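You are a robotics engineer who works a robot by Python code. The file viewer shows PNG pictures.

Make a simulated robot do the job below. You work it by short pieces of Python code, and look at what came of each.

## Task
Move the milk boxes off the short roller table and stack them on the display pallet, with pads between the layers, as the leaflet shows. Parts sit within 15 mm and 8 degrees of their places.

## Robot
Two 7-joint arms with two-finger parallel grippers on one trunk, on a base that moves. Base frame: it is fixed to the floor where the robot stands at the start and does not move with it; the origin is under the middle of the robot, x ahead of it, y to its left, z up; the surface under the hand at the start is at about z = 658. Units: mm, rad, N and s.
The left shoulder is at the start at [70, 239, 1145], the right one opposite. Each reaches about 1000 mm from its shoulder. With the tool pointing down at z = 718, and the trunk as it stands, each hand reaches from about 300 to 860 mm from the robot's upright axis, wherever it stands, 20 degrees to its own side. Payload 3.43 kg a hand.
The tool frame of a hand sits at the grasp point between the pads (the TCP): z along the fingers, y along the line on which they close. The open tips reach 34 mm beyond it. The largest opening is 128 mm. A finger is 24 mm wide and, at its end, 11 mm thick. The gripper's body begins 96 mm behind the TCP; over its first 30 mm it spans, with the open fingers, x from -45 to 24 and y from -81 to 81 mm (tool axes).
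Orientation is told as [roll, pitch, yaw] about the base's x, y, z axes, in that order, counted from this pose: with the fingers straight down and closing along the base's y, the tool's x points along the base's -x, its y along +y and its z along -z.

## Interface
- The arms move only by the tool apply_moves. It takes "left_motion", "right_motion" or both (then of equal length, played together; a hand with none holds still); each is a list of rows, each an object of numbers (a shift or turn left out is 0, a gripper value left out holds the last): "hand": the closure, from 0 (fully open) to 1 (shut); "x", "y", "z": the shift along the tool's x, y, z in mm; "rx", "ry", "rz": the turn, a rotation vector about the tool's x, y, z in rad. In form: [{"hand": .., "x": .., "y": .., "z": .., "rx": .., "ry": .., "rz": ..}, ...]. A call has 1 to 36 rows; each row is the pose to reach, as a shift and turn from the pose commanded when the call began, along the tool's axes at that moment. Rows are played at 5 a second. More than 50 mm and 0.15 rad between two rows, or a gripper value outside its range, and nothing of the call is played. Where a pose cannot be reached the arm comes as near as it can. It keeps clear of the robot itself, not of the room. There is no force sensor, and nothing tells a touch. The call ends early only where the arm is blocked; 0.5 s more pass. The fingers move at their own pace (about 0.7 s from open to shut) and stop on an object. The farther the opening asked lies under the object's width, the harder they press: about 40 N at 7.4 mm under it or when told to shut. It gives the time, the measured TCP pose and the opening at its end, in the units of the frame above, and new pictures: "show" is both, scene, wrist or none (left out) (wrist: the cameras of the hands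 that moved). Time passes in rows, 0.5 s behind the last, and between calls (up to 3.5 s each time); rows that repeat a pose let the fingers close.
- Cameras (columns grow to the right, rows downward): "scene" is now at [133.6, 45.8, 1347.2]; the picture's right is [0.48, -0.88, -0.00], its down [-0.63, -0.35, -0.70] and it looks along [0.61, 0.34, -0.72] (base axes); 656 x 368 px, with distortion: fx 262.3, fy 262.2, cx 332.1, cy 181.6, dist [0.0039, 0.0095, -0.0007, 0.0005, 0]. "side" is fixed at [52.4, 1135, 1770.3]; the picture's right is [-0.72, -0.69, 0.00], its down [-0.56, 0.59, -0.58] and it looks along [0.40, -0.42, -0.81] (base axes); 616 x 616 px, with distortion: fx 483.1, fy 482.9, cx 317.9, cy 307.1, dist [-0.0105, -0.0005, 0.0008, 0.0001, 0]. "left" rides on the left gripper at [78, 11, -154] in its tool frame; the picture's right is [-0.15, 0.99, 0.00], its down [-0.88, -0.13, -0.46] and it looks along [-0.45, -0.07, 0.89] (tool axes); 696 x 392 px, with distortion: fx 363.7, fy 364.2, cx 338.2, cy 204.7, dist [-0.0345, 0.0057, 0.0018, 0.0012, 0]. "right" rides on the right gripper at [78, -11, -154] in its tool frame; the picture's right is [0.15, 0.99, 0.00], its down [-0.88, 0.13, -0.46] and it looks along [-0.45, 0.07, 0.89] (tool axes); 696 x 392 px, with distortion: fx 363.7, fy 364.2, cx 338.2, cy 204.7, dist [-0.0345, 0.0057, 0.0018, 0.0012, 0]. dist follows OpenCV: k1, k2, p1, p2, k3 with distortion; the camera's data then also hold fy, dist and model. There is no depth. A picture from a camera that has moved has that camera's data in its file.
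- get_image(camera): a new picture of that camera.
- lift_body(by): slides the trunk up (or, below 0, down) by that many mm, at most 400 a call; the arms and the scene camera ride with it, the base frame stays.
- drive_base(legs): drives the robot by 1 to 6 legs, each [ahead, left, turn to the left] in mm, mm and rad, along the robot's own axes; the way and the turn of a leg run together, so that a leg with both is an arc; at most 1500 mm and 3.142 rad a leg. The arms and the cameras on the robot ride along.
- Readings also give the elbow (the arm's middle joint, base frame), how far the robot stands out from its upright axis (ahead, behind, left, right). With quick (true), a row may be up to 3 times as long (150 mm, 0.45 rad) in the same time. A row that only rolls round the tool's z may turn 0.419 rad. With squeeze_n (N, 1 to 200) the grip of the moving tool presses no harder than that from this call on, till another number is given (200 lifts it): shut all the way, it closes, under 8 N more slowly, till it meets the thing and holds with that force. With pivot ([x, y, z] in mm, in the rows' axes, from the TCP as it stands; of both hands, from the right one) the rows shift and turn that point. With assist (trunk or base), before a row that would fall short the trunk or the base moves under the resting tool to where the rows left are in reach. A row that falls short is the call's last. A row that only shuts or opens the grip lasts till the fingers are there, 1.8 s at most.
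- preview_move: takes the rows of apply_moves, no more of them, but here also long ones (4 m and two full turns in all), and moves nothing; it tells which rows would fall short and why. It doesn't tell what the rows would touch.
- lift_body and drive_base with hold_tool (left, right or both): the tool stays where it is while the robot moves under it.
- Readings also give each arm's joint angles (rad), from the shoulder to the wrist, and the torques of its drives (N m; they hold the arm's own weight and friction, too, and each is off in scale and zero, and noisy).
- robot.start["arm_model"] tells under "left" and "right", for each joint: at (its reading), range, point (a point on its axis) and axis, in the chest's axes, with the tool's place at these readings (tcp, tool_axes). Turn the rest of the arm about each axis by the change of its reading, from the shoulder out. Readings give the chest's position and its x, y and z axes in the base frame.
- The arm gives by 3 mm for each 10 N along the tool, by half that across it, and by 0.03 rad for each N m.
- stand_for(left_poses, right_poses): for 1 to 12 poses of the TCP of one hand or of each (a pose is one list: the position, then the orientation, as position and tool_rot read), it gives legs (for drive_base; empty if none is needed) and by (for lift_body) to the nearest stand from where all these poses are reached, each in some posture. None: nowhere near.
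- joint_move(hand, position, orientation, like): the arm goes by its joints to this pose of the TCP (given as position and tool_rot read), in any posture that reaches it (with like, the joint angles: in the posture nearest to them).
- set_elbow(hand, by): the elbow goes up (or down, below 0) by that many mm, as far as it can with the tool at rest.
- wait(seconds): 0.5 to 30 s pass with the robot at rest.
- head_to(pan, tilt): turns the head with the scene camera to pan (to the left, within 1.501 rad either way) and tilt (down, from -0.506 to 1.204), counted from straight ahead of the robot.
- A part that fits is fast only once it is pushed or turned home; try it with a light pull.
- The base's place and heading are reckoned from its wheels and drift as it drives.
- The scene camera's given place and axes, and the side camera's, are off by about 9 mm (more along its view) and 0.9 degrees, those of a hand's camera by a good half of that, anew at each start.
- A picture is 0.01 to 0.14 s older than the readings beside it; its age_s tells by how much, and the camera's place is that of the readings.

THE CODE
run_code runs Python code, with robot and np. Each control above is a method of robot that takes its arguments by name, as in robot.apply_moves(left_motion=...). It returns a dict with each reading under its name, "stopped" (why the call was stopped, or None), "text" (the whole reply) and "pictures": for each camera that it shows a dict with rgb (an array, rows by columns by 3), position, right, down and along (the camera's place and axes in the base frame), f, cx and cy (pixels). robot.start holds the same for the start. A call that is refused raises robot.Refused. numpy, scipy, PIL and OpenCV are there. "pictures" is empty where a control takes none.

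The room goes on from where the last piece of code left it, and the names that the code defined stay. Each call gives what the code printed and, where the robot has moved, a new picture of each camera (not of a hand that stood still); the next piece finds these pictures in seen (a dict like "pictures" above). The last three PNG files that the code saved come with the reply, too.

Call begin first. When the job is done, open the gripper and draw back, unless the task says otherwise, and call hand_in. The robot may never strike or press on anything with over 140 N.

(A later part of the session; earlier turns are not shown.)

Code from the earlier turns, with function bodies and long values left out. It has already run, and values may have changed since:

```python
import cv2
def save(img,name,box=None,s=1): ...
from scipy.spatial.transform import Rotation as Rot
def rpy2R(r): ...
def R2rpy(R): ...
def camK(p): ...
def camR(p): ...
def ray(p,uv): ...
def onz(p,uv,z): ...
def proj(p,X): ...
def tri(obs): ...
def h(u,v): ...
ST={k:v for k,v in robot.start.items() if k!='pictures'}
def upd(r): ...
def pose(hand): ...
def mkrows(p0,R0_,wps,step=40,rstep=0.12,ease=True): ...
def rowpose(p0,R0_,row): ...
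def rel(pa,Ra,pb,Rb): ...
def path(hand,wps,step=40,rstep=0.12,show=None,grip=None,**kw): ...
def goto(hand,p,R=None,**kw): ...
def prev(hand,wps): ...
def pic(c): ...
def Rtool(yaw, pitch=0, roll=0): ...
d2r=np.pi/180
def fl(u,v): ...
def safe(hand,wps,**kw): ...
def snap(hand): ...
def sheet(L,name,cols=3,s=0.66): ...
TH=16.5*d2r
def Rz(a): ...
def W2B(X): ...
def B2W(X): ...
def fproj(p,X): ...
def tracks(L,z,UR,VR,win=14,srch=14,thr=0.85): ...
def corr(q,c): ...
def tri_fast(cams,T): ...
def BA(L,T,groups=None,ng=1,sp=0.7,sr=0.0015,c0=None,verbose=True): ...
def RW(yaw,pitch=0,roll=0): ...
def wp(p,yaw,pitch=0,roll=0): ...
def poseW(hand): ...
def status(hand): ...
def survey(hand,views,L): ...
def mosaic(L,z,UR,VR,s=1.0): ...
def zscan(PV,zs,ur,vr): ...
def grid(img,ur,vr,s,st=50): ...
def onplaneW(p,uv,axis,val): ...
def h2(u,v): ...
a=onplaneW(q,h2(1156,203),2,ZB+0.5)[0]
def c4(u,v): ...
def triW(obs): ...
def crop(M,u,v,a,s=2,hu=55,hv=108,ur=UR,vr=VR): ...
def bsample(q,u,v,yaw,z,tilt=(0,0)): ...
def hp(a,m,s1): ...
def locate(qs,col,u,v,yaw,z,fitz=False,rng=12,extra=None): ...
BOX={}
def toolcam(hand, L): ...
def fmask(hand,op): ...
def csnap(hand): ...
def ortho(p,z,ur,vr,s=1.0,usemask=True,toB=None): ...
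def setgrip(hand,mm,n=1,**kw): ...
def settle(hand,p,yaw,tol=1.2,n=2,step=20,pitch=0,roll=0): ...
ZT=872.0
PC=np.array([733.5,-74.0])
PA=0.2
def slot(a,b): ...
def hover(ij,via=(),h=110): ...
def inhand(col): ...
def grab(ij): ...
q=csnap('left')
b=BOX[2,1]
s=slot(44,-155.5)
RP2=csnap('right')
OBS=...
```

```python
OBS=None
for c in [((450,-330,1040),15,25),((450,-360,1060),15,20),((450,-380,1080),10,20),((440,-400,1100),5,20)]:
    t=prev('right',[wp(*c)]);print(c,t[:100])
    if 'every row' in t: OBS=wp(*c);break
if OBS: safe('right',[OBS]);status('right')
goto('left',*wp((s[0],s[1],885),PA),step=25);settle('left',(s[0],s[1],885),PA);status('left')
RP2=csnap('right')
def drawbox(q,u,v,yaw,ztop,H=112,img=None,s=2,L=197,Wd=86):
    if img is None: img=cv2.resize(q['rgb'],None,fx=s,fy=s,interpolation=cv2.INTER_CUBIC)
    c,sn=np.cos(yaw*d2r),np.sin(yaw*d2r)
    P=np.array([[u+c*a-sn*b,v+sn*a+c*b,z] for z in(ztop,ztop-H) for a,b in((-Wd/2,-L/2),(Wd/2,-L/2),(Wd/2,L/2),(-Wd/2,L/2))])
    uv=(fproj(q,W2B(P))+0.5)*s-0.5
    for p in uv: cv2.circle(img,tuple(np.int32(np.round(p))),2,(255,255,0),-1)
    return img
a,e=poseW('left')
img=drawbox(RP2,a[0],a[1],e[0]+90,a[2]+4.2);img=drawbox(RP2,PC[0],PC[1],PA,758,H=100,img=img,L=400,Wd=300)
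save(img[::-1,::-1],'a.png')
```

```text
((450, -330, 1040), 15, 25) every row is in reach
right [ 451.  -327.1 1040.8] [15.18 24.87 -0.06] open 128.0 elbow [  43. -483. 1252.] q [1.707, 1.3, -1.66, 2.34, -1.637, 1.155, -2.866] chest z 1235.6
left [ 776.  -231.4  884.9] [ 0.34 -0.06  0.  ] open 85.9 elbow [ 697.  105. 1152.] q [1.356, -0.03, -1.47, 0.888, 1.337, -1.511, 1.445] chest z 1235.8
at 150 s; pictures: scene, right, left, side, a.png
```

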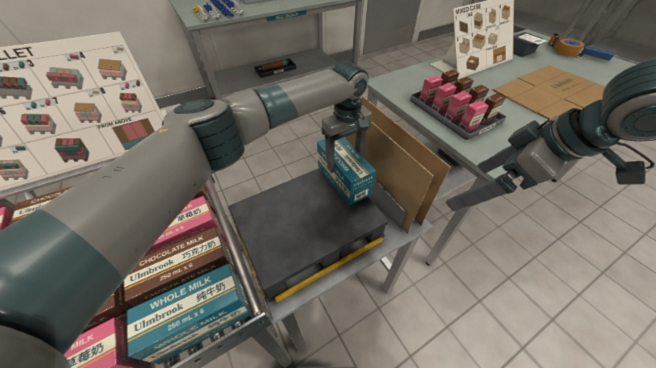

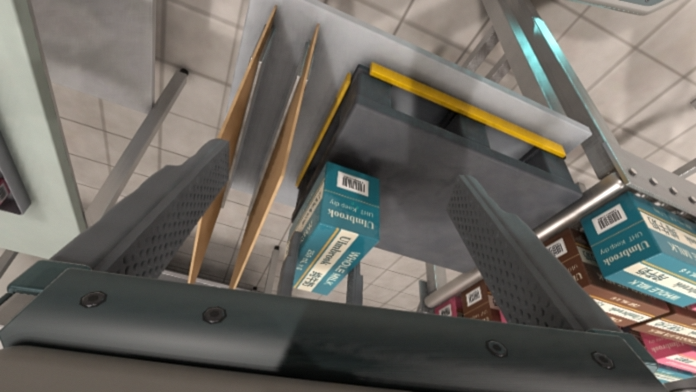

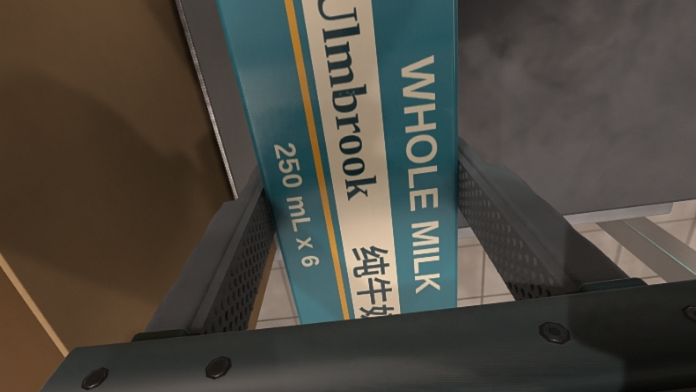

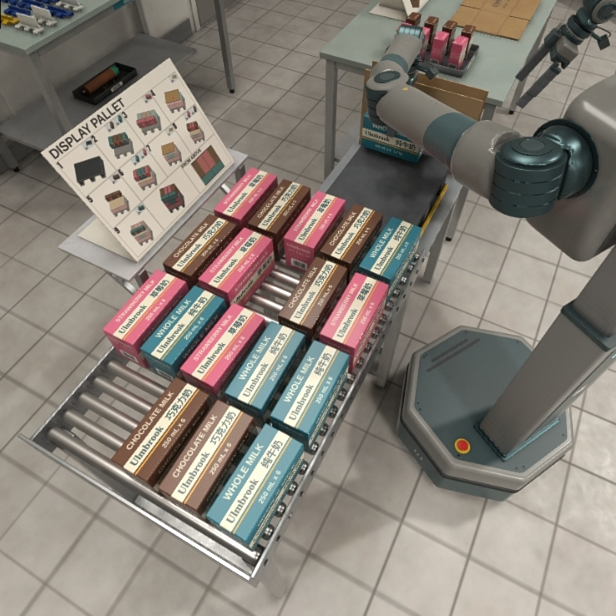

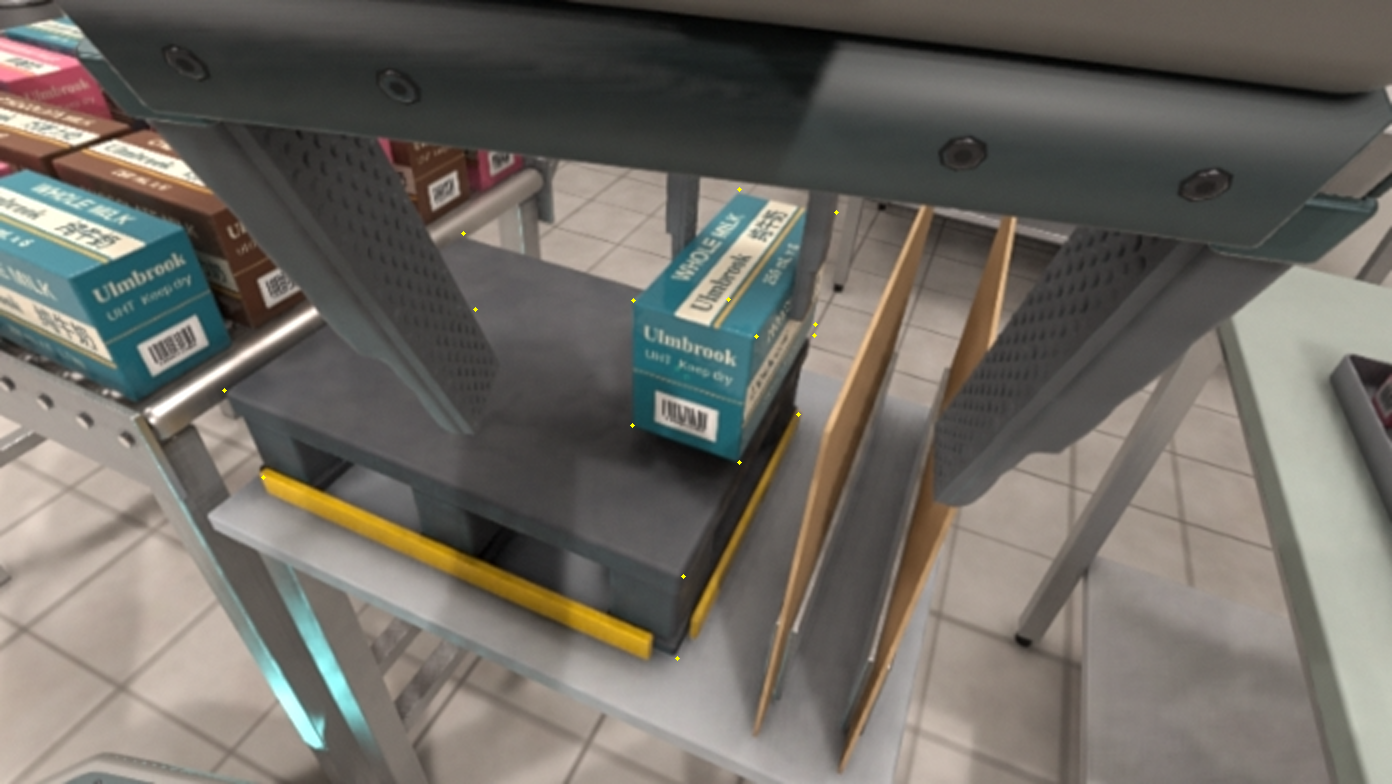

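```python
CMD={}
def cmdpose(hand):
    p,R=pose(hand)
    if hand in CMD:
        pc,Rc=CMD[hand]
        if np.linalg.norm(pc-p)<15 and np.linalg.norm(Rot.from_matrix(Rc.T@R).as_rotvec())<0.08: return pc,Rc
    return p,R
def path(hand,wps,step=40,rstep=0.12,show=None,grip=None,gain=0.35,hold=0,tol=12,**kw):
    p0,R0_=cmdpose(hand)
    rows=mkrows(p0,R0_,wps,step,rstep);rows+= [rows[-1]]*hold
    P=[rowpose(p0,R0_,w) for w in rows]
    pa,Ra=p0,R0_
    while P:
        ch=P[:36];P=P[36:]
        rr=[rel(pa,Ra,*q) for q in ch]
        if grip is not None:
            for w in rr: w['hand']=float(grip)
        a={hand+'_motion':rr}
        if show and not P: a['show']=show
        r=upd(robot.apply_moves(**a,**kw))
        pa,Ra=ch[-1];pm,Rm=pose(hand)
        e=np.linalg.norm(pm-pa)
        if r['stopped'] or e>tol or 'out of reach' in r['text']:
            CMD.pop(hand,None);print('path error',e,r['text'][:900]); raise RuntimeError('short')
    CMD[hand]=(pa+gain*(pm-pa),Ra@Rot.from_rotvec(gain*Rot.from_matrix(Ra.T@Rm).as_rotvec()).as_matrix())
    return r
for z in(874,869,866,864,862,860):
    goto('left',*wp((s[0],s[1],z),PA),step=6,gain=0.35 if z>868 else 0)
    print(z,poseW('left'),ST['left_joint torques'])
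print(inhand('T'))
```

```text
874 (array([ 777.3, -229. ,  872.9]), array([-0.11,  0.11, -0.17])) [43.17, -1.76, 11.4, 2.24, 0.06, -0.07, 0.09]
869 (array([ 779. , -228.6,  868.9]), array([-0.11,  0.11, -0.17])) [42.52, -2.0, 11.28, 2.45, 0.05, 0.01, 0.13]
866 (array([ 778.9, -228.1,  866.5]), array([-0.11, -0.  , -0.06])) [42.0, -1.86, 11.37, 2.4, 0.2, -0.17, 0.07]
864 (array([ 778.8, -228. ,  866.3]), array([-0.11, -0.06, -0.06])) [40.63, -2.19, 10.91, 2.46, 0.22, -0.22, 0.06]
862 (array([ 778.7, -228.1,  866. ]), array([-0.23, -0.17,  0.06])) [37.58, -2.07, 8.98, 1.67, -0.15, 0.05, 0.2]
860 (array([ 778.8, -228.1,  866. ]), array([-0.23, -0.17,  0.06])) [34.19, -1.27, 7.65, 1.56, -0.22, 0.21, 0.16]
[-0.096 -0.376 -0.11   4.052  0.977]
at 154 s; pictures: scene, left, side
```

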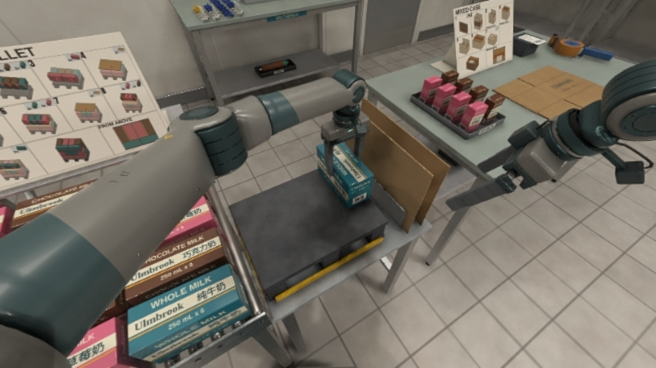

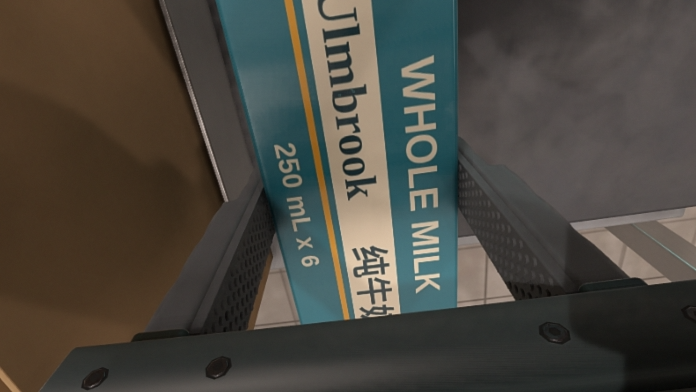

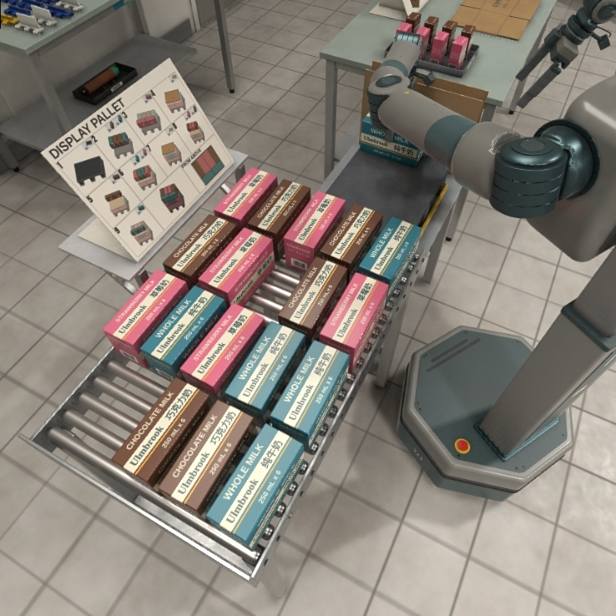

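```python
goto('left',*wp((s[0],s[1],864),PA),step=6,gain=0)
setgrip('left',92);status('left')
goto('left',*wp((s[0],s[1],915),PA),step=15);
goto('left',*wp((s[0],s[1],1000),PA),step=35);status('left')
q=csnap('left');r=locate(q,'T',s[0],s[1],90,870,fitz=True,rng=4);print(r,s)
PLACED={'L1_0':('T',r)}
```

```text
left [ 779.1 -229.4  863.6] [-0.11 -0.17  0.06] open 91.7 elbow [ 691.   98. 1138.] q [1.326, -0.047, -1.473, 0.834, 1.318, -1.485, 1.403] chest z 1238.0
left [ 776.7 -228.1 1000.4] [-0.11 -0.17  0.06] open 91.7 elbow [ 708.  103. 1217.] q [1.508, -0.014, -1.421, 0.941, 1.431, -1.653, 1.468] chest z 1237.5
[ 778.824 -228.442   89.803  870.304    0.983] [ 778.043 -229.345]
at 160 s; pictures: scene, left, side
```

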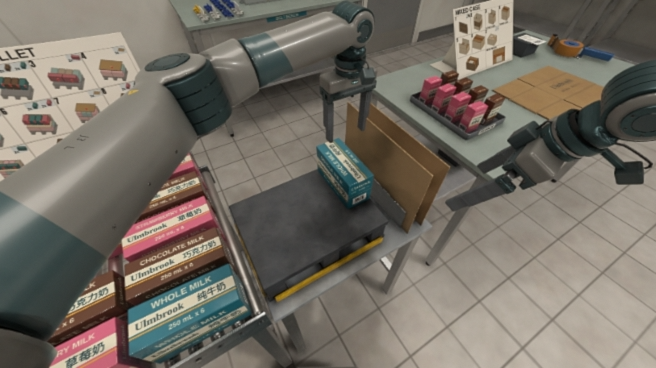

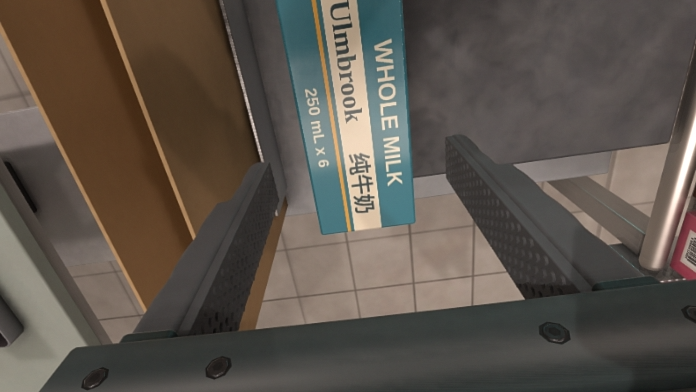

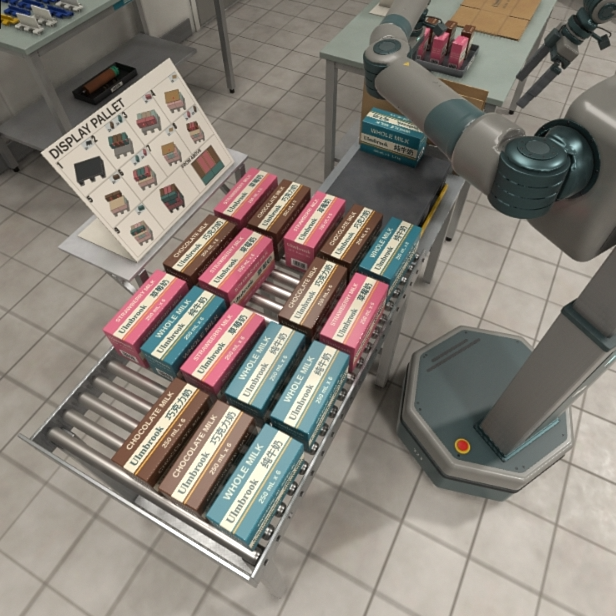

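```python
HB=112.3
def grab(ij,zc):
    b=BOX[ij];y=b['yaw']-90
    goto('left',*wp((b['u'],b['v'],ZT+48),y),step=25)
    settle('left',(b['u'],b['v'],ZT+48),y,tol=1.6)
    goto('left',*wp((b['u'],b['v'],ZT-5.5),y),step=15)
    a,e=poseW('left')
    if abs(a[2]-(ZT-5.5))>3.5: status('left');raise RuntimeError('not down')
    setgrip('left',0)
    if not 82<ST['left_opening']<89: status('left');raise RuntimeError('grip')
    goto('left',*wp((b['u'],b['v'],ZT+15),y),step=8)
    ih=inhand(b['c']);print('grip',ST['left_opening'],'in hand',ih)
    if ih[4]<0.85 or abs(ih[3]-4.5)>3.5: raise RuntimeError('in hand')
    safe('left',[wp((b['u'],b['v'],zc),y)],step=28)
    return ih
def place(name,col,s,byaw,zsurf,zc,via,rel_open=91):
    # byaw: yaw of the box (0 = crosswise, 90 = lengthwise)
    ty=byaw-90
    safe('left',list(via)+[wp((s[0],s[1],zc),ty)],step=35)
    ih=inhand(col)
    if ih[4]<0.85 or abs(ih[3]-4.5)>3.5 or abs(ih[1])>5: print(ih);raise RuntimeError('in hand')
    c,sn=np.cos(byaw*d2r),np.sin(byaw*d2r)
    t=np.array(s)-[c*ih[0]-sn*ih[1],sn*ih[0]+c*ih[1]];ty-=ih[2]
    zt=zsurf+HB-ih[3]
    settle('left',(t[0],t[1],min(zc,zt+HB+15)),ty,tol=1.6)
    goto('left',*wp((t[0],t[1],zt+48),ty),step=22)
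    settle('left',(t[0],t[1],zt+48),ty,tol=1.6)
    goto('left',*wp((t[0],t[1],zt+7),ty),step=14)
    a,e=poseW('left')
    if a[2]>zt+10.5: status('left');raise RuntimeError('early contact')
    settle('left',(t[0],t[1],zt+7),ty,tol=1.5,n=1)
    goto('left',*wp((t[0],t[1],zt-2.5),ty),step=4,gain=0)
    a,e=poseW('left');print('down',a,e,'expected',np.r_[t,zt])
    if abs(a[2]-zt)>3.5: raise RuntimeError('height')
    setgrip('left',rel_open)
    goto('left',*wp((t[0],t[1],zt+48),ty),step=14)
    goto('left',*wp((t[0],t[1],zc),ty),step=35)
    q=csnap('left');r=locate(q,col,s[0],s[1],byaw,zsurf+HB,fitz=True,rng=4)
    print(name,col,'placed',r,'err',r[:4]-[s[0],s[1],byaw,zsurf+HB]);PLACED[name]=(col,r)
    return r
ZC=1015
def transfer(ij,name,s,byaw,zsurf,zc,mid=(800,150),**kw):
    b=BOX[ij]
    a,e=poseW('left')
    hover(ij,[wp((mid[0],mid[1],max(zc,a[2])),-70),wp((b['u'],b['v'],max(zc-60,ZT+120)),-90)])
    grab(ij,zc)
    r=place(name,b['c'],s,byaw,zsurf,zc,[wp((mid[0],mid[1],zc),(byaw-90)*0.6-90*0.4)],**kw)
    b['done']=True;return r
transfer((3,0),'L1_1',slot(44,-51.5),90+PA,758,ZC)
```

```text
hover (3, 0) B seen [909.556 264.309   1.428   0.972] shift [0.377 0.369 0.032]
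left [909.7 265.4 981.5] [-88.75   0.17   0.11] open 95.6 elbow [ 735.  559. 1202.] q [1.356, 1.093, -1.33, 1.712, 1.477, -1.627, -0.417] chest z 1242.5
grip 85.9 in hand [-0.174  0.81  -0.347  7.045  0.968]
down [ 778.2 -126.2  864.5] [ 0.52  0.06 -0.  ] expected [ 778.499 -125.176  863.382]
L1_1 B placed [ 776.308 -126.461   90.472  870.366    0.984] err [-1.372 -1.115  0.272  0.066]
at 190 s; pictures: scene, left, side
```

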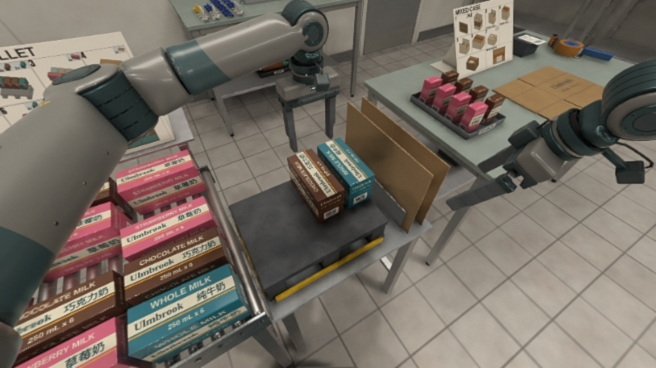

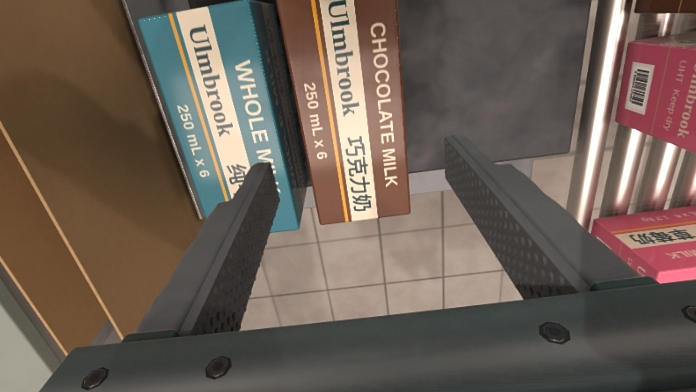

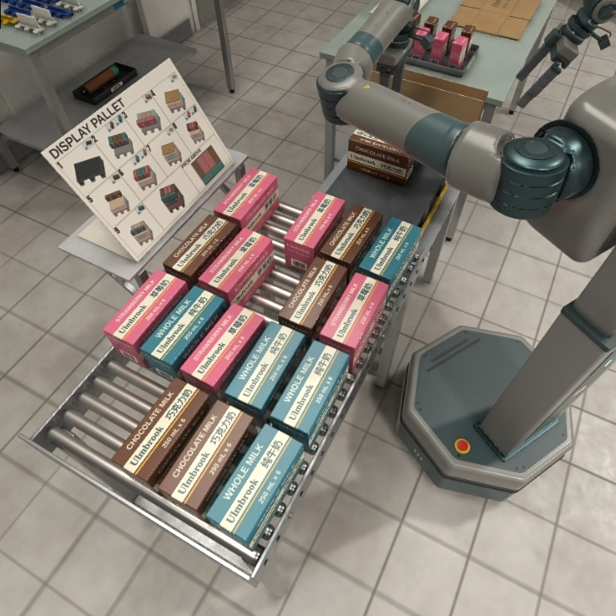

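```python
GD=3.0
def grab(ij,zc):
    b=BOX[ij];y=b['yaw']-90
    goto('left',*wp((b['u'],b['v'],ZT+48),y),step=25)
    settle('left',(b['u'],b['v'],ZT+48),y,tol=1.6)
    goto('left',*wp((b['u'],b['v'],ZT-GD),y),step=15)
    a,e=poseW('left')
    if abs(a[2]-(ZT-GD))>3.5: status('left');raise RuntimeError('not down')
    setgrip('left',0)
    if not 82<ST['left_opening']<89: status('left');raise RuntimeError('grip')
    goto('left',*wp((b['u'],b['v'],ZT+15),y),step=8)
    ih=inhand(b['c']);print('grip',ST['left_opening'],'in hand',ih)
    if ih[4]<0.85 or abs(ih[3]-3)>4.5: raise RuntimeError('in hand')
    safe('left',[wp((b['u'],b['v'],zc),y)],step=28)
    return ih
def place(name,col,s,byaw,zsurf,zc,via,rel_open=91):
    ty=byaw-90
    safe('left',list(via)+[wp((s[0],s[1],zc),ty)],step=35)
    ih=inhand(col)
    if ih[4]<0.85 or abs(ih[3]-3)>4.5 or abs(ih[1])>5: print(ih);raise RuntimeError('in hand')
    c,sn=np.cos(byaw*d2r),np.sin(byaw*d2r)
    t=np.array(s)-[c*ih[0]-sn*ih[1],sn*ih[0]+c*ih[1]];ty-=ih[2]
    zt=zsurf+HB-ih[3]
    settle('left',(t[0],t[1],min(zc,zt+HB+15)),ty,tol=1.6)
    goto('left',*wp((t[0],t[1],zt+48),ty),step=22)
    settle('left',(t[0],t[1],zt+48),ty,tol=1.6)
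    goto('left',*wp((t[0],t[1],zt+7),ty),step=14)
    a,e=poseW('left')
    if a[2]>zt+10.5: status('left');raise RuntimeError('early contact')
    settle('left',(t[0],t[1],zt+7),ty,tol=1.5,n=1)
    goto('left',*wp((t[0],t[1],zt-2.2),ty),step=4,gain=0)
    a,e=poseW('left');print('down',a,e,'expected',np.r_[t,zt])
    if abs(a[2]-zt)>3.5: raise RuntimeError('height')
    setgrip('left',rel_open)
    goto('left',*wp((t[0],t[1],zt+48),ty),step=14)
    goto('left',*wp((t[0],t[1],zc),ty),step=35)
    q=csnap('left');r=locate(q,col,s[0],s[1],byaw,zsurf+HB,fitz=True,rng=4)
    print(name,col,'placed',r,'err',r[:4]-[s[0],s[1],byaw,zsurf+HB]);PLACED[name]=(col,r)
    return r
BOX[2,1]['done']=True
transfer((2,3),'L1_2',slot(44,51.8),90+PA,758,ZC,mid=(800,250))
transfer((3,2),'L1_3',slot(44,155.5),90+PA,758,ZC,mid=(820,250))
```

```text
hover (2, 3) B seen [799.936 903.399  -0.621   0.984] shift [ 0.845  1.215 -0.045]
left [800.5 902.7 979.7] [-90.81   0.23  -0.11] open 95.9 elbow [ 496.  758. 1261.] q [1.278, 1.852, -1.527, 0.986, 1.775, -1.419, -1.937] chest z 1235.2
grip 85.5 in hand [-0.19  -0.487 -0.123  3.637  0.975]
down [775.8 -21.4 867.4] [ 0.17 -0.06  0.  ] expected [776.713 -21.878 866.764]
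L1_2 B placed [776.977 -22.566  90.038 871.124   0.982] err [-0.342 -0.519 -0.162  0.824]
hover (3, 2) T seen [907.355 690.106  -0.505   0.974] shift [0.053 0.138 0.052]
left [904.6 690.3 982.6] [-90.18  -0.11   0.11] open 95.8 elbow [ 564.  729. 1255.] q [1.129, 1.674, -1.243, 1.354, 1.635, -1.468, -1.365] chest z 1236.6
grip 85.8 in hand [-0.144  1.503  0.111  2.55   0.975]
down [779.5  80.9 867.8] [-0.06  0.06  0.06] expected [778.422  81.794 867.73 ]
L1_3 T placed [776.386  81.875  89.957 869.615   0.985] err [-0.571  0.222 -0.243 -0.685]
at 257 s; pictures: scene, left, side
```

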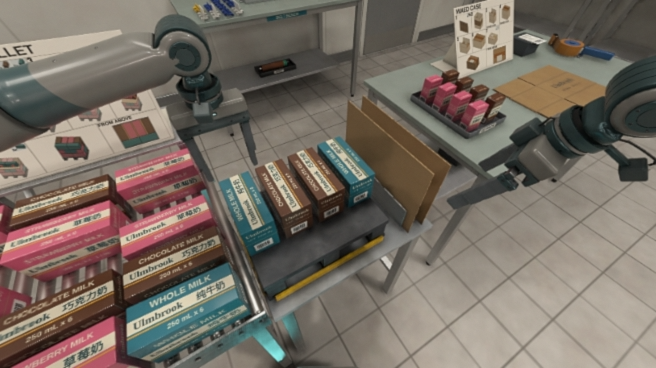

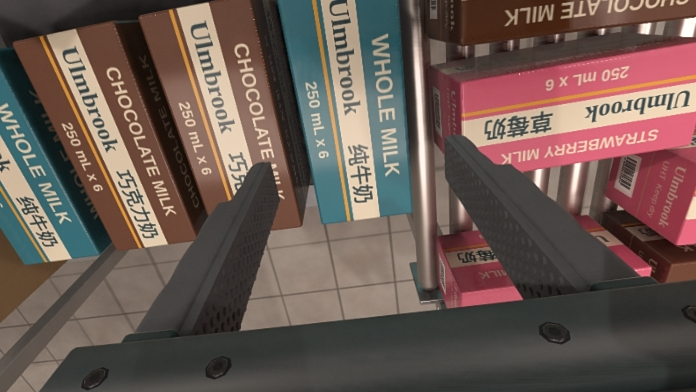

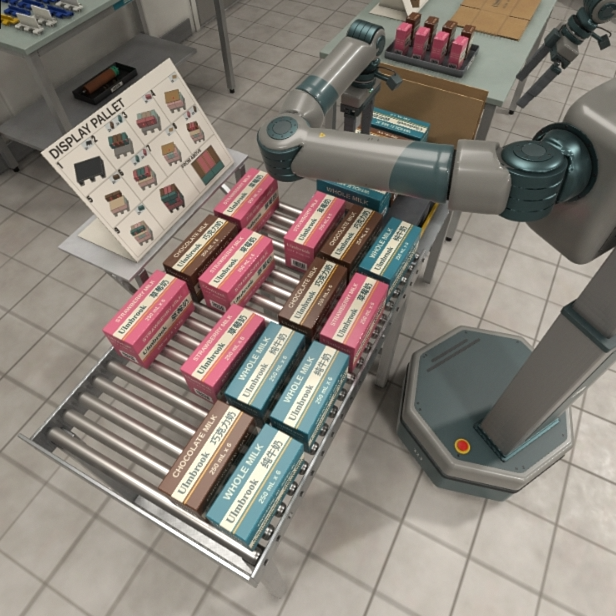

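```python
transfer((3,1),'L1_4',slot(-115.5,-100),PA,758,ZC,mid=(780,200))
transfer((2,2),'L1_5',slot(-115.5,101),PA,758,ZC,mid=(760,220))
```

```text
hover (3, 1) P seen [909.201 476.947  -1.469   0.975] shift [ 0.589 -0.363 -0.012]
left [908.5 478.9 982.6] [-91.39  -0.11  -0.06] open 96.0 elbow [ 632.  679. 1222.] q [1.215, 1.464, -1.222, 1.684, 1.529, -1.571, -0.857] chest z 1237.1
grip 85.8 in hand [ 0.146  0.342 -0.089  3.63   0.969]
down [ 617.8 -175.2  867. ] [-90.13  -0.23  -0.06] expected [ 618.251 -174.624  866.841]
L1_4 P placed [ 618.616 -176.897   -0.085  869.934    0.979] err [ 0.267 -2.494 -0.285 -0.366]
hover (2, 2) P seen [801.456 690.066  -1.472   0.982] shift [0.889 0.339 0.073]
left [803.  688.1 981. ] [-91.33   0.11  -0.17] open 95.8 elbow [ 475.  764. 1266.] q [1.306, 1.904, -1.459, 1.705, 1.641, -1.422, -1.269] chest z 1233.8
grip 85.8 in hand [0.166 1.964 0.187 3.221 0.967]
down [617.3  25.  867. ] [-89.95  -0.11   0.11] expected [617.527  24.683 867.157]
L1_5 P placed [617.037  25.998   0.147 870.198   0.984] err [-0.611 -0.598 -0.053 -0.102]
at 319 s; pictures: scene, left, side
```

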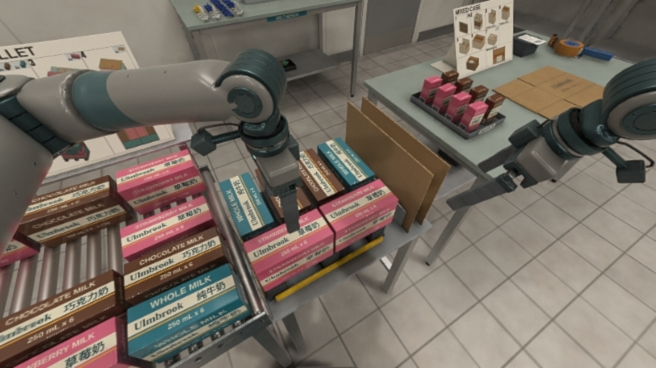

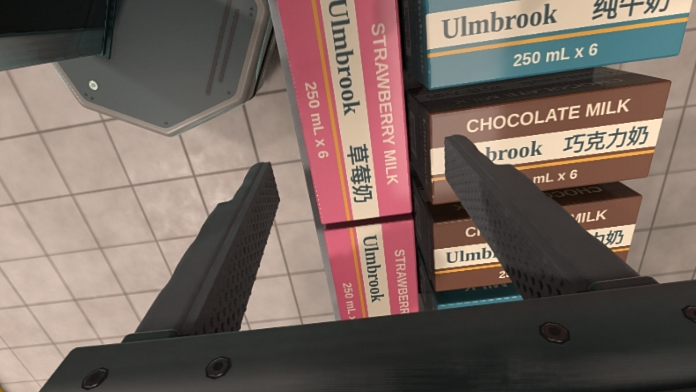

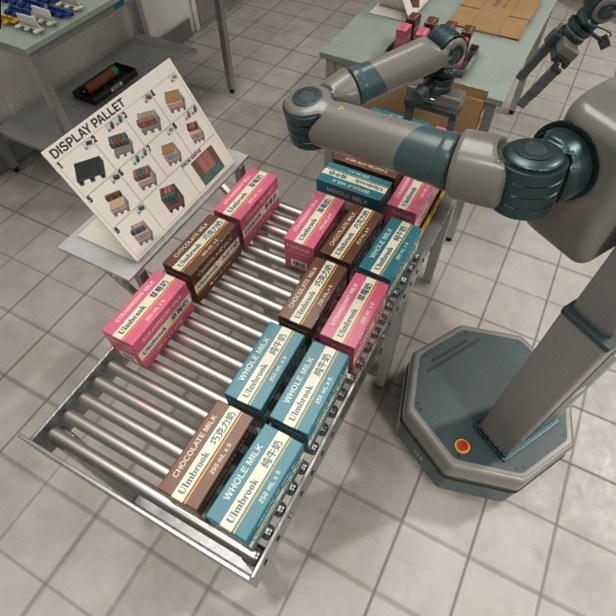

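```python
PARKR=wp((380,-420,1150),-20,10)
safe('right',[PARKR]);status('right')
def push(name,utarget,zsurf,zc,extra=1.0):
    col,r=PLACED[name];u0=r[0]-43-12-11;v=r[1];z=zsurf+20+34
    safe('left',[wp((u0,v,zc),PA)],grip=1-104/128);status('left')
    t=prev('left',[wp((u0,v,z),PA),wp((u0+30,v,z),PA)])
    if 'every row' not in t: print(t);raise RuntimeError
    settle('left',(u0,v,zsurf+HB+50),PA,step=30)
    goto('left',*wp((u0,v,z),PA),step=22);status('left')
    goto('left',*wp((utarget-55+extra,v,z),PA),step=3.5,gain=0);status('left')
    goto('left',*wp((utarget-55-14,v,z),PA),step=8)
    goto('left',*wp((utarget-55-14,v,zc),PA),step=35)
    q=csnap('left');r2=locate(q,col,utarget,v,r[2],zsurf+HB,fitz=True,rng=8)
    print(name,'pushed to',r2,'target',utarget);PLACED[name]=(col,r2);return q
q=push('L1_5',633.5,758,980)
```

```text
right [ 380.9 -422.5 1148.2] [-20.11  10.2    0.17] open 128.0 elbow [  18. -474. 1295.] q [2.093, 1.323, -1.719, 2.133, -1.377, 1.66, -2.498] chest z 1230.7
left [550.1  25.8 979.4] [0.23 0.11 0.23] open 104.1 elbow [ 779.  273. 1182.] q [1.445, 0.412, -1.475, 2.318, 1.515, -1.684, 2.424] chest z 1230.7
left [552.6  25.  811.2] [0.23 0.11 0.23] open 104.1 elbow [ 754.  300. 1076.] q [1.173, 0.433, -1.698, 2.183, 1.105, -1.548, 2.307] chest z 1231.3
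left [576.8  26.5 812.1] [ 0.12 -0.    0.23] open 104.1 elbow [ 758.  309. 1079.] q [1.185, 0.468, -1.686, 2.143, 1.124, -1.522, 2.234] chest z 1232.2
L1_5 pushed to [631.355  25.531   0.153 869.573   0.987] target 633.5
at 334 s; pictures: scene, right, left, side
```

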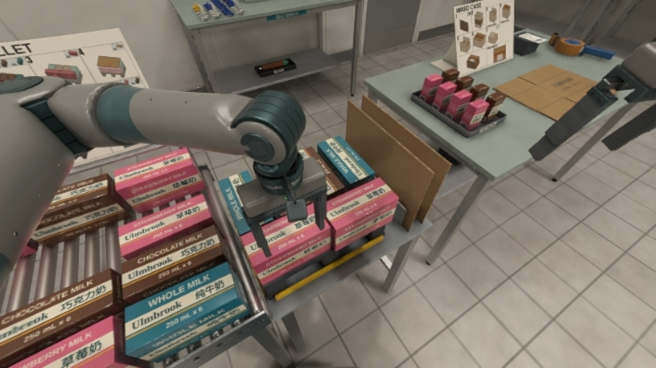

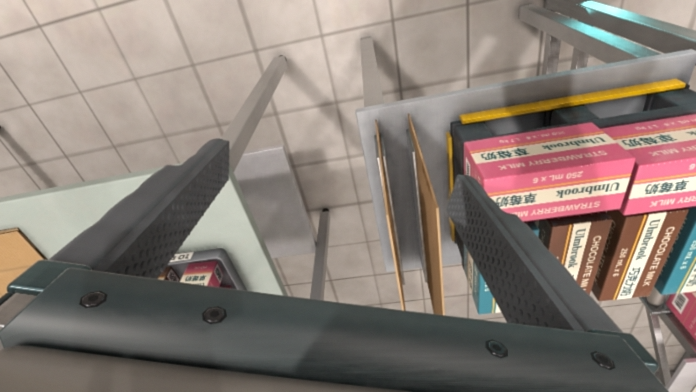

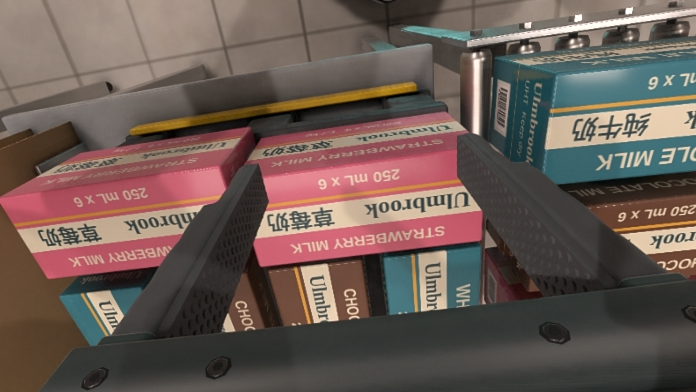

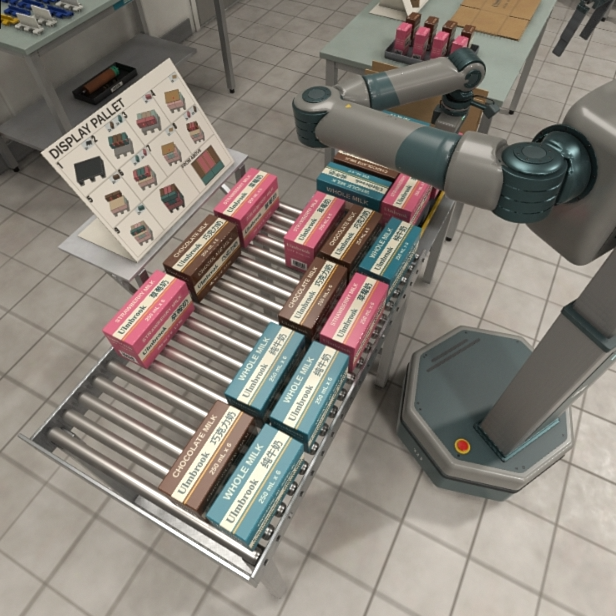

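```python
q=push('L1_4',634,758,980,extra=2.5)
def layerview(zs,names,views=None):
    L=[]
    for p,y,pt in views or [((690,-110,zs+230),0,-5),((720,0,zs+240),-90,-5),((760,-60,zs+240),-45,-5)]:
        safe('left',[wp(p,y,pt)],grip=0);upd(robot.wait(seconds=0.5));L.append(csnap('left'))
    for n in names:
        col,r=PLACED[n];r2=locate(L,col,r[0],r[1],r[2],zs,rng=4)
        if r2 is None: print(n,'unseen');continue
        d=r2[:2]-PC;c,s_=np.cos(PA*d2r),np.sin(PA*d2r);print(n,col,r2,'a,b=',np.round([c*d[0]+s_*d[1],-s_*d[0]+c*d[1]],1))
    ur,vr=(520,960),(-330,200)
    save(grid(mosaic(L,zs,ur,vr,2),ur,vr,2),'a.png');return L
LV1=layerview(870.3,['L1_%d'%i for i in range(6)])
```

```text
left [ 552.  -177.9  980.7] [ 0.12  0.23 -0.17] open 104.1 elbow [ 720.  121. 1192.] q [1.471, 0.028, -1.484, 1.7, 1.475, -1.663, 2.19] chest z 1228.3
left [ 551.1 -175.4  812.6] [ 0.06  0.06 -0.06] open 104.1 elbow [ 700.  131. 1092.] q [1.251, 0.023, -1.67, 1.59, 1.243, -1.473, 2.126] chest z 1232.0
left [ 579.5 -177.3  812. ] [ 0.06  0.06 -0.17] open 104.1 elbow [ 706.  136. 1096.] q [1.257, 0.045, -1.658, 1.541, 1.253, -1.461, 2.053] chest z 1230.2
L1_4 pushed to [ 635.627 -175.697    0.062  869.475    0.986] target 634
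L1_0 T [ 778.866 -230.71    90.047    0.921] a,b= [  44.8 -156.9]
L1_1 B [ 776.953 -127.05    90.312    0.919] a,b= [ 43.3 -53.2]
L1_2 B [776.614 -23.791  90.035   0.918] a,b= [43.3 50.1]
L1_3 T [776.768  79.833  90.121   0.89 ] a,b= [ 43.8 153.7]
L1_4 P [ 636.045 -176.538    0.151    0.887] a,b= [ -97.8 -102.2]
L1_5 P [632.119  24.806   0.36    0.876] a,b= [-101.    99.2]
at 355 s; pictures: scene, left, side, a.png
```

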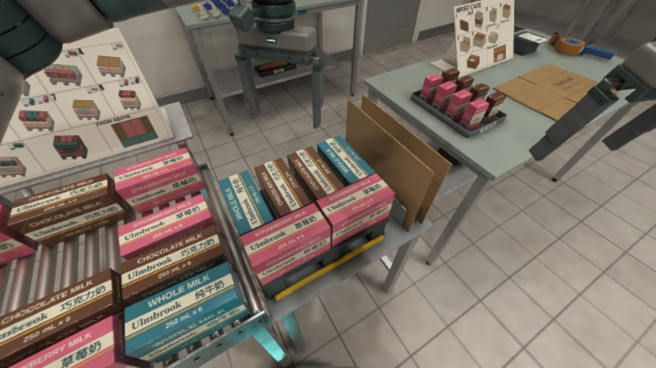

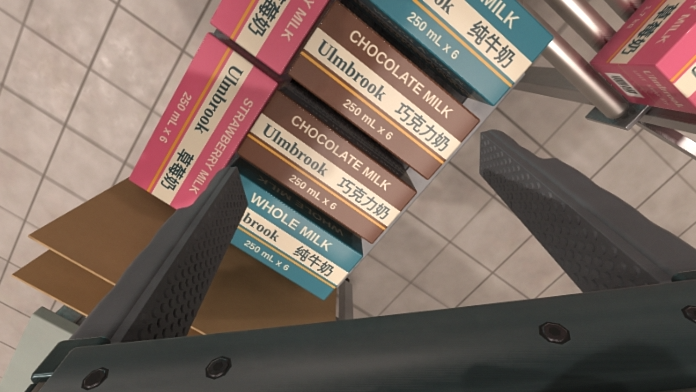

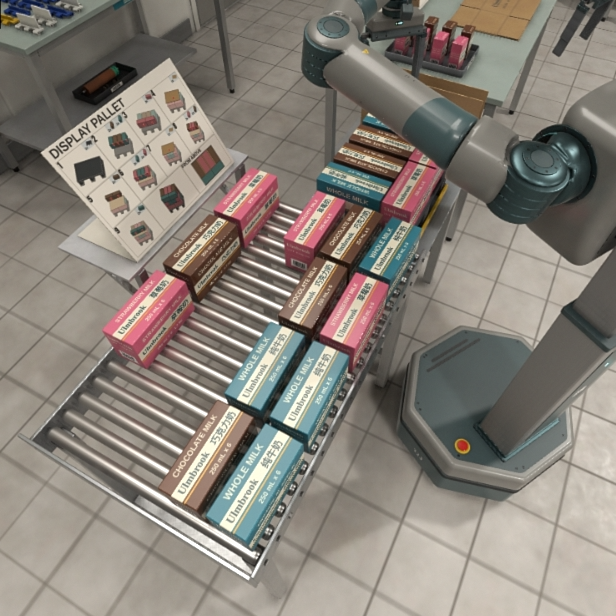

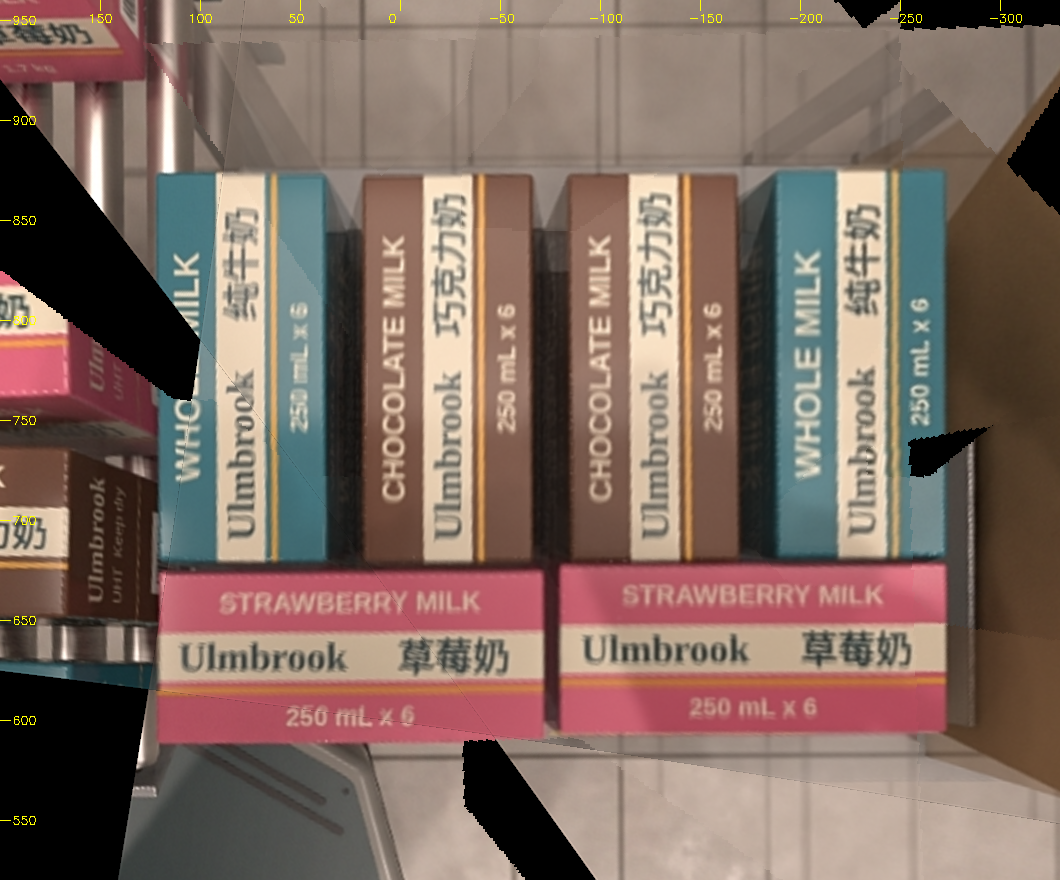

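```python
PARKL=wp((800,560,1080),-90)
safe('left',[wp((800,200,1100),-70),PARKL])
safe('right',[wp((560,-380,1130),-10,0),wp((746.5,-345.5,1060),0,0)],grip=1-44/128);upd(robot.wait(seconds=0.5));status('right')
PQ=csnap('right');save(PQ['rgb'],'a.png',s=2)
def RH(sign,tilt=0,yaw=0):
    # fingers along +u (tilt>0: pointing down), sign=+1: tool x = +v
    R=np.array([[0,0,1],[sign,0,0],[0,sign,0.]])
    return Rz(TH+yaw*d2r)@Rot.from_euler('y',tilt*d2r).as_matrix()@R
for sg in(1,-1):
    w=[wp((746.5,-345.5,950),0),wp((746.5,-345.5,1260),0),wp((660,-200,1260),-sg*45),wp((600,-100,1260),-sg*90),(W2B((580,-74,1150)),RH(sg,45)),(W2B((560,-74,1000)),RH(sg,5)),(W2B((550,-74,873)),RH(sg,0)),(W2B((500,-74,873)),RH(sg,0))]
    print(sg,prev('right',w))
```

```text
right [ 745.5 -346.9 1060.5] [ 0.12 -0.17 -0.06] open 44.1 elbow [ 407. -373. 1297.] q [1.751, 0.375, -1.745, 1.098, -1.374, 1.552, -2.962] chest z 1229.0
1 right hand would fall short: row 2, 5, 6, 7, 8 (row 2: joint 7 at its end (1 is at the shoulder); short by 67.0 mm and 0.0 rad; another posture of the arm reaches the last pose; with assist the robot looks for a place from which the rows are in reach)
-1 right hand would fall short: row 2, 3, 4, 5, 6, 7, 8 (row 2: joint 7 at its end (1 is at the shoulder); short by 67.0 mm and 0.0 rad; another posture of the arm reaches the last pose; with assist the robot looks for a place from which the rows are in reach)
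at 365 s; pictures: scene, right, left, side, a.png
```

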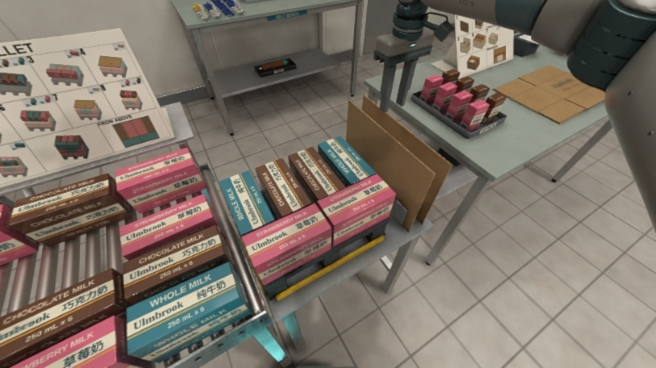

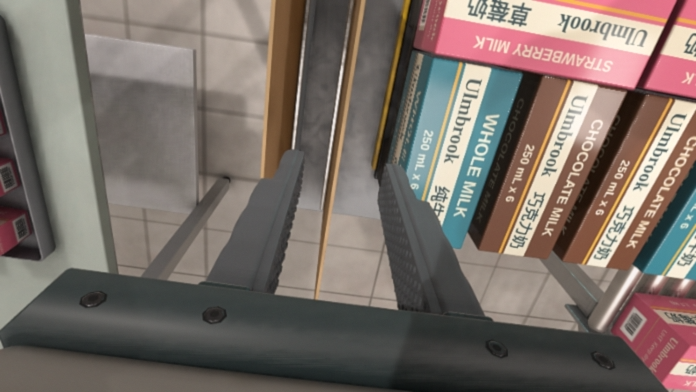

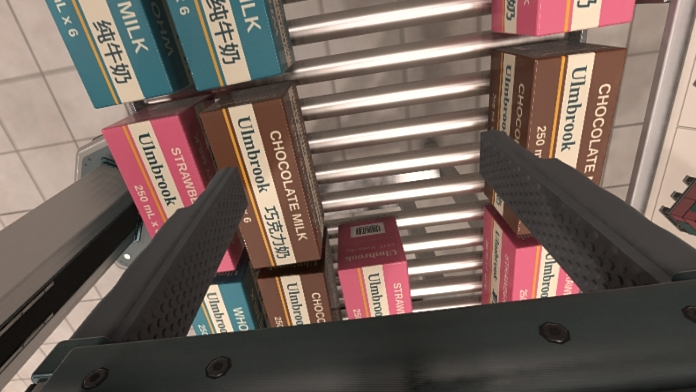

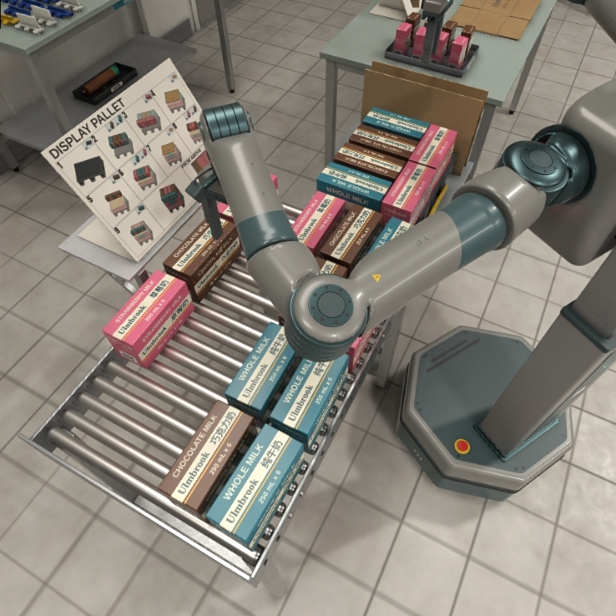

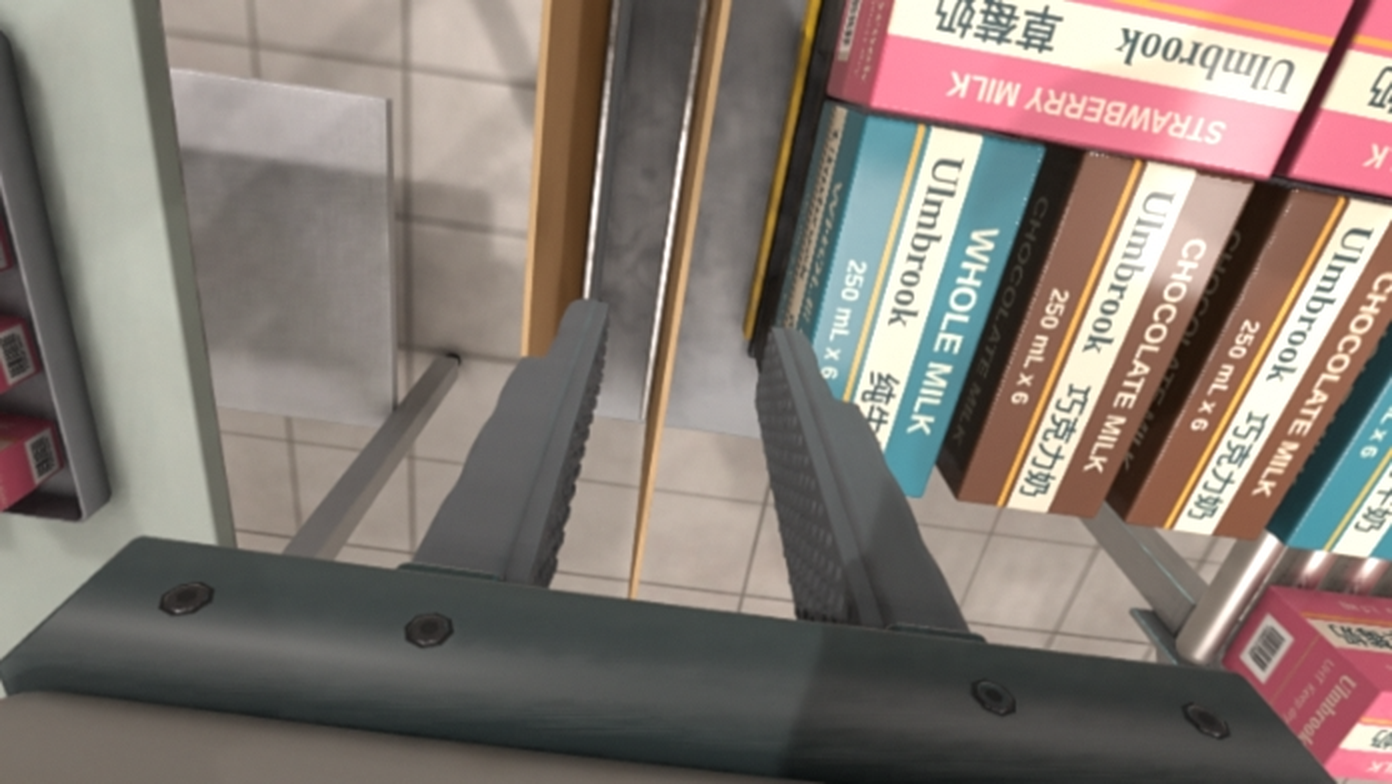

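```python
safe('right',[wp((746.5,-345.5,1060),-90),wp((746.5,-345.5,1060),-180)]);status('right')
PQ2=csnap('right');save(PQ2['rgb'],'a.png',s=2)
def padpath(sg,v0,zs):
    zu=zs+25+289
    w=[wp((746.5,v0,zu),-180),wp((700,-150,zu),-180),wp((680,-100,zu),-180+sg*45),wp((660,-74,zu),-180+sg*90)]
    for t,u in((70,620),(50,580),(30,560),(12,552),(0,550)):
        w.append((W2B((u,-74,zs+30+289*np.sin(t*d2r))),RH(sg,t)))
    return w
for sg in(1,-1):
    w=[wp((746.5,-345.5,950),-180)]+padpath(sg,-345.5,870.3)+[(W2B((550,-74,873)),RH(sg,0)),(W2B((500,-74,873)),RH(sg,0))]
    print(sg,prev('right',w))
```

```text
right hand would fall short: row 2 (row 2: joint 7 at its end (1 is at the shoulder); short by 1.0 mm and 3.089 rad; another posture of the arm reaches the last pose; with assist the robot looks for a place from which the rows are in reach)
Traceback (most recent call last):
  File "code39", line 2, in <module>
    safe('right',[wp((746.5,-345.5,1060),-90),wp((746.5,-345.5,1060),-180)]);status('right')
    ~~~~^^^^^^^^^^^^^^^^^^^^^^^^^^^^^^^^^^^^^^^^^^^^^^^^^^^^^^^^^^^^^^^^^^^^
  File "code8", line 10, in safe
    print(t); raise RuntimeError('unreachable')
              ^^^^^^^^^^^^^^^^^^^^^^^^^^^^^^^^^
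RuntimeError: unreachable
at 365 s; pictures: scene, side
```

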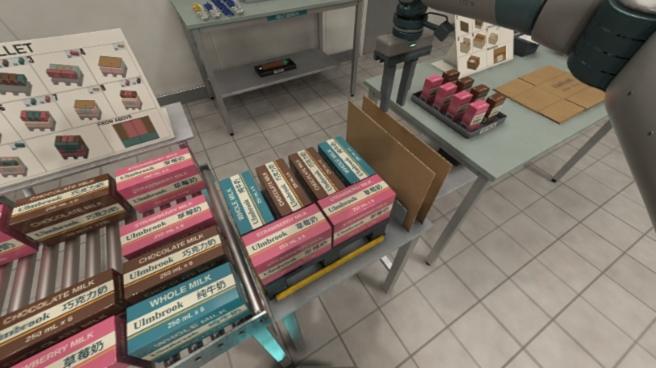

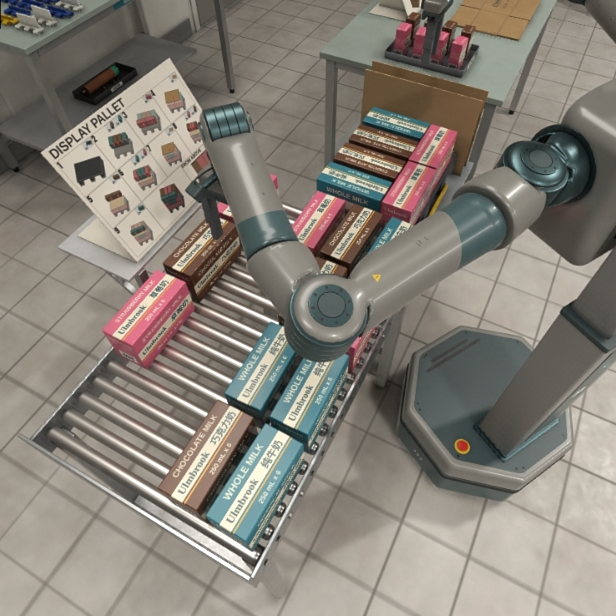

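```python
safe('right',[wp((746.5,-345.5,1060),-90)]);safe('right',[wp((746.5,-345.5,1060),-180)]);status('right')
upd(robot.wait(seconds=0.5))
PQ2=csnap('right');save(PQ2['rgb'],'a.png',s=2)
def padpath(sg,v0,zs):
    zu=zs+25+289
    w=[wp((746.5,v0,zu),-180),wp((700,-150,zu),-180),wp((680,-100,zu),-180+sg*45),wp((660,-74,zu),-180+sg*90)]
    for t,u in((70,620),(50,580),(30,560),(12,552),(0,550)):
        w.append((W2B((u,-74,zs+30+289*np.sin(t*d2r))),RH(sg,t)))
    return w
for sg in(1,-1):
    w=[wp((746.5,-345.5,950),-180)]+padpath(sg,-345.5,870.3)+[(W2B((550,-74,873)),RH(sg,0)),(W2B((500,-74,873)),RH(sg,0))]
    print(sg,prev('right',w))
```

```text
right [ 747.4 -345.2 1061.1] [-179.91    0.11   -0.11] open 44.1 elbow [ 405. -364. 1334.] q [1.847, 0.346, -1.97, 1.094, -1.194, 1.428, 0.141] chest z 1232.9
1 right hand would fall short: row 8, 9, 10, 11, 12 (row 8: joint 4 at its end (1 is at the shoulder); short by 76.0 mm and 0.367 rad; another posture of the arm reaches the last pose; with assist the robot looks for a place from which the rows are in reach)
-1 right hand would fall short: row 8, 9, 10, 11, 12 (row 8: joint 4, 7 at its end (1 is at the shoulder); short by 76.0 mm and 0.367 rad; another posture of the arm reaches the last pose; with assist the robot looks for a place from which the rows are in reach)
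at 373 s; pictures: scene, right, side, a.png
```

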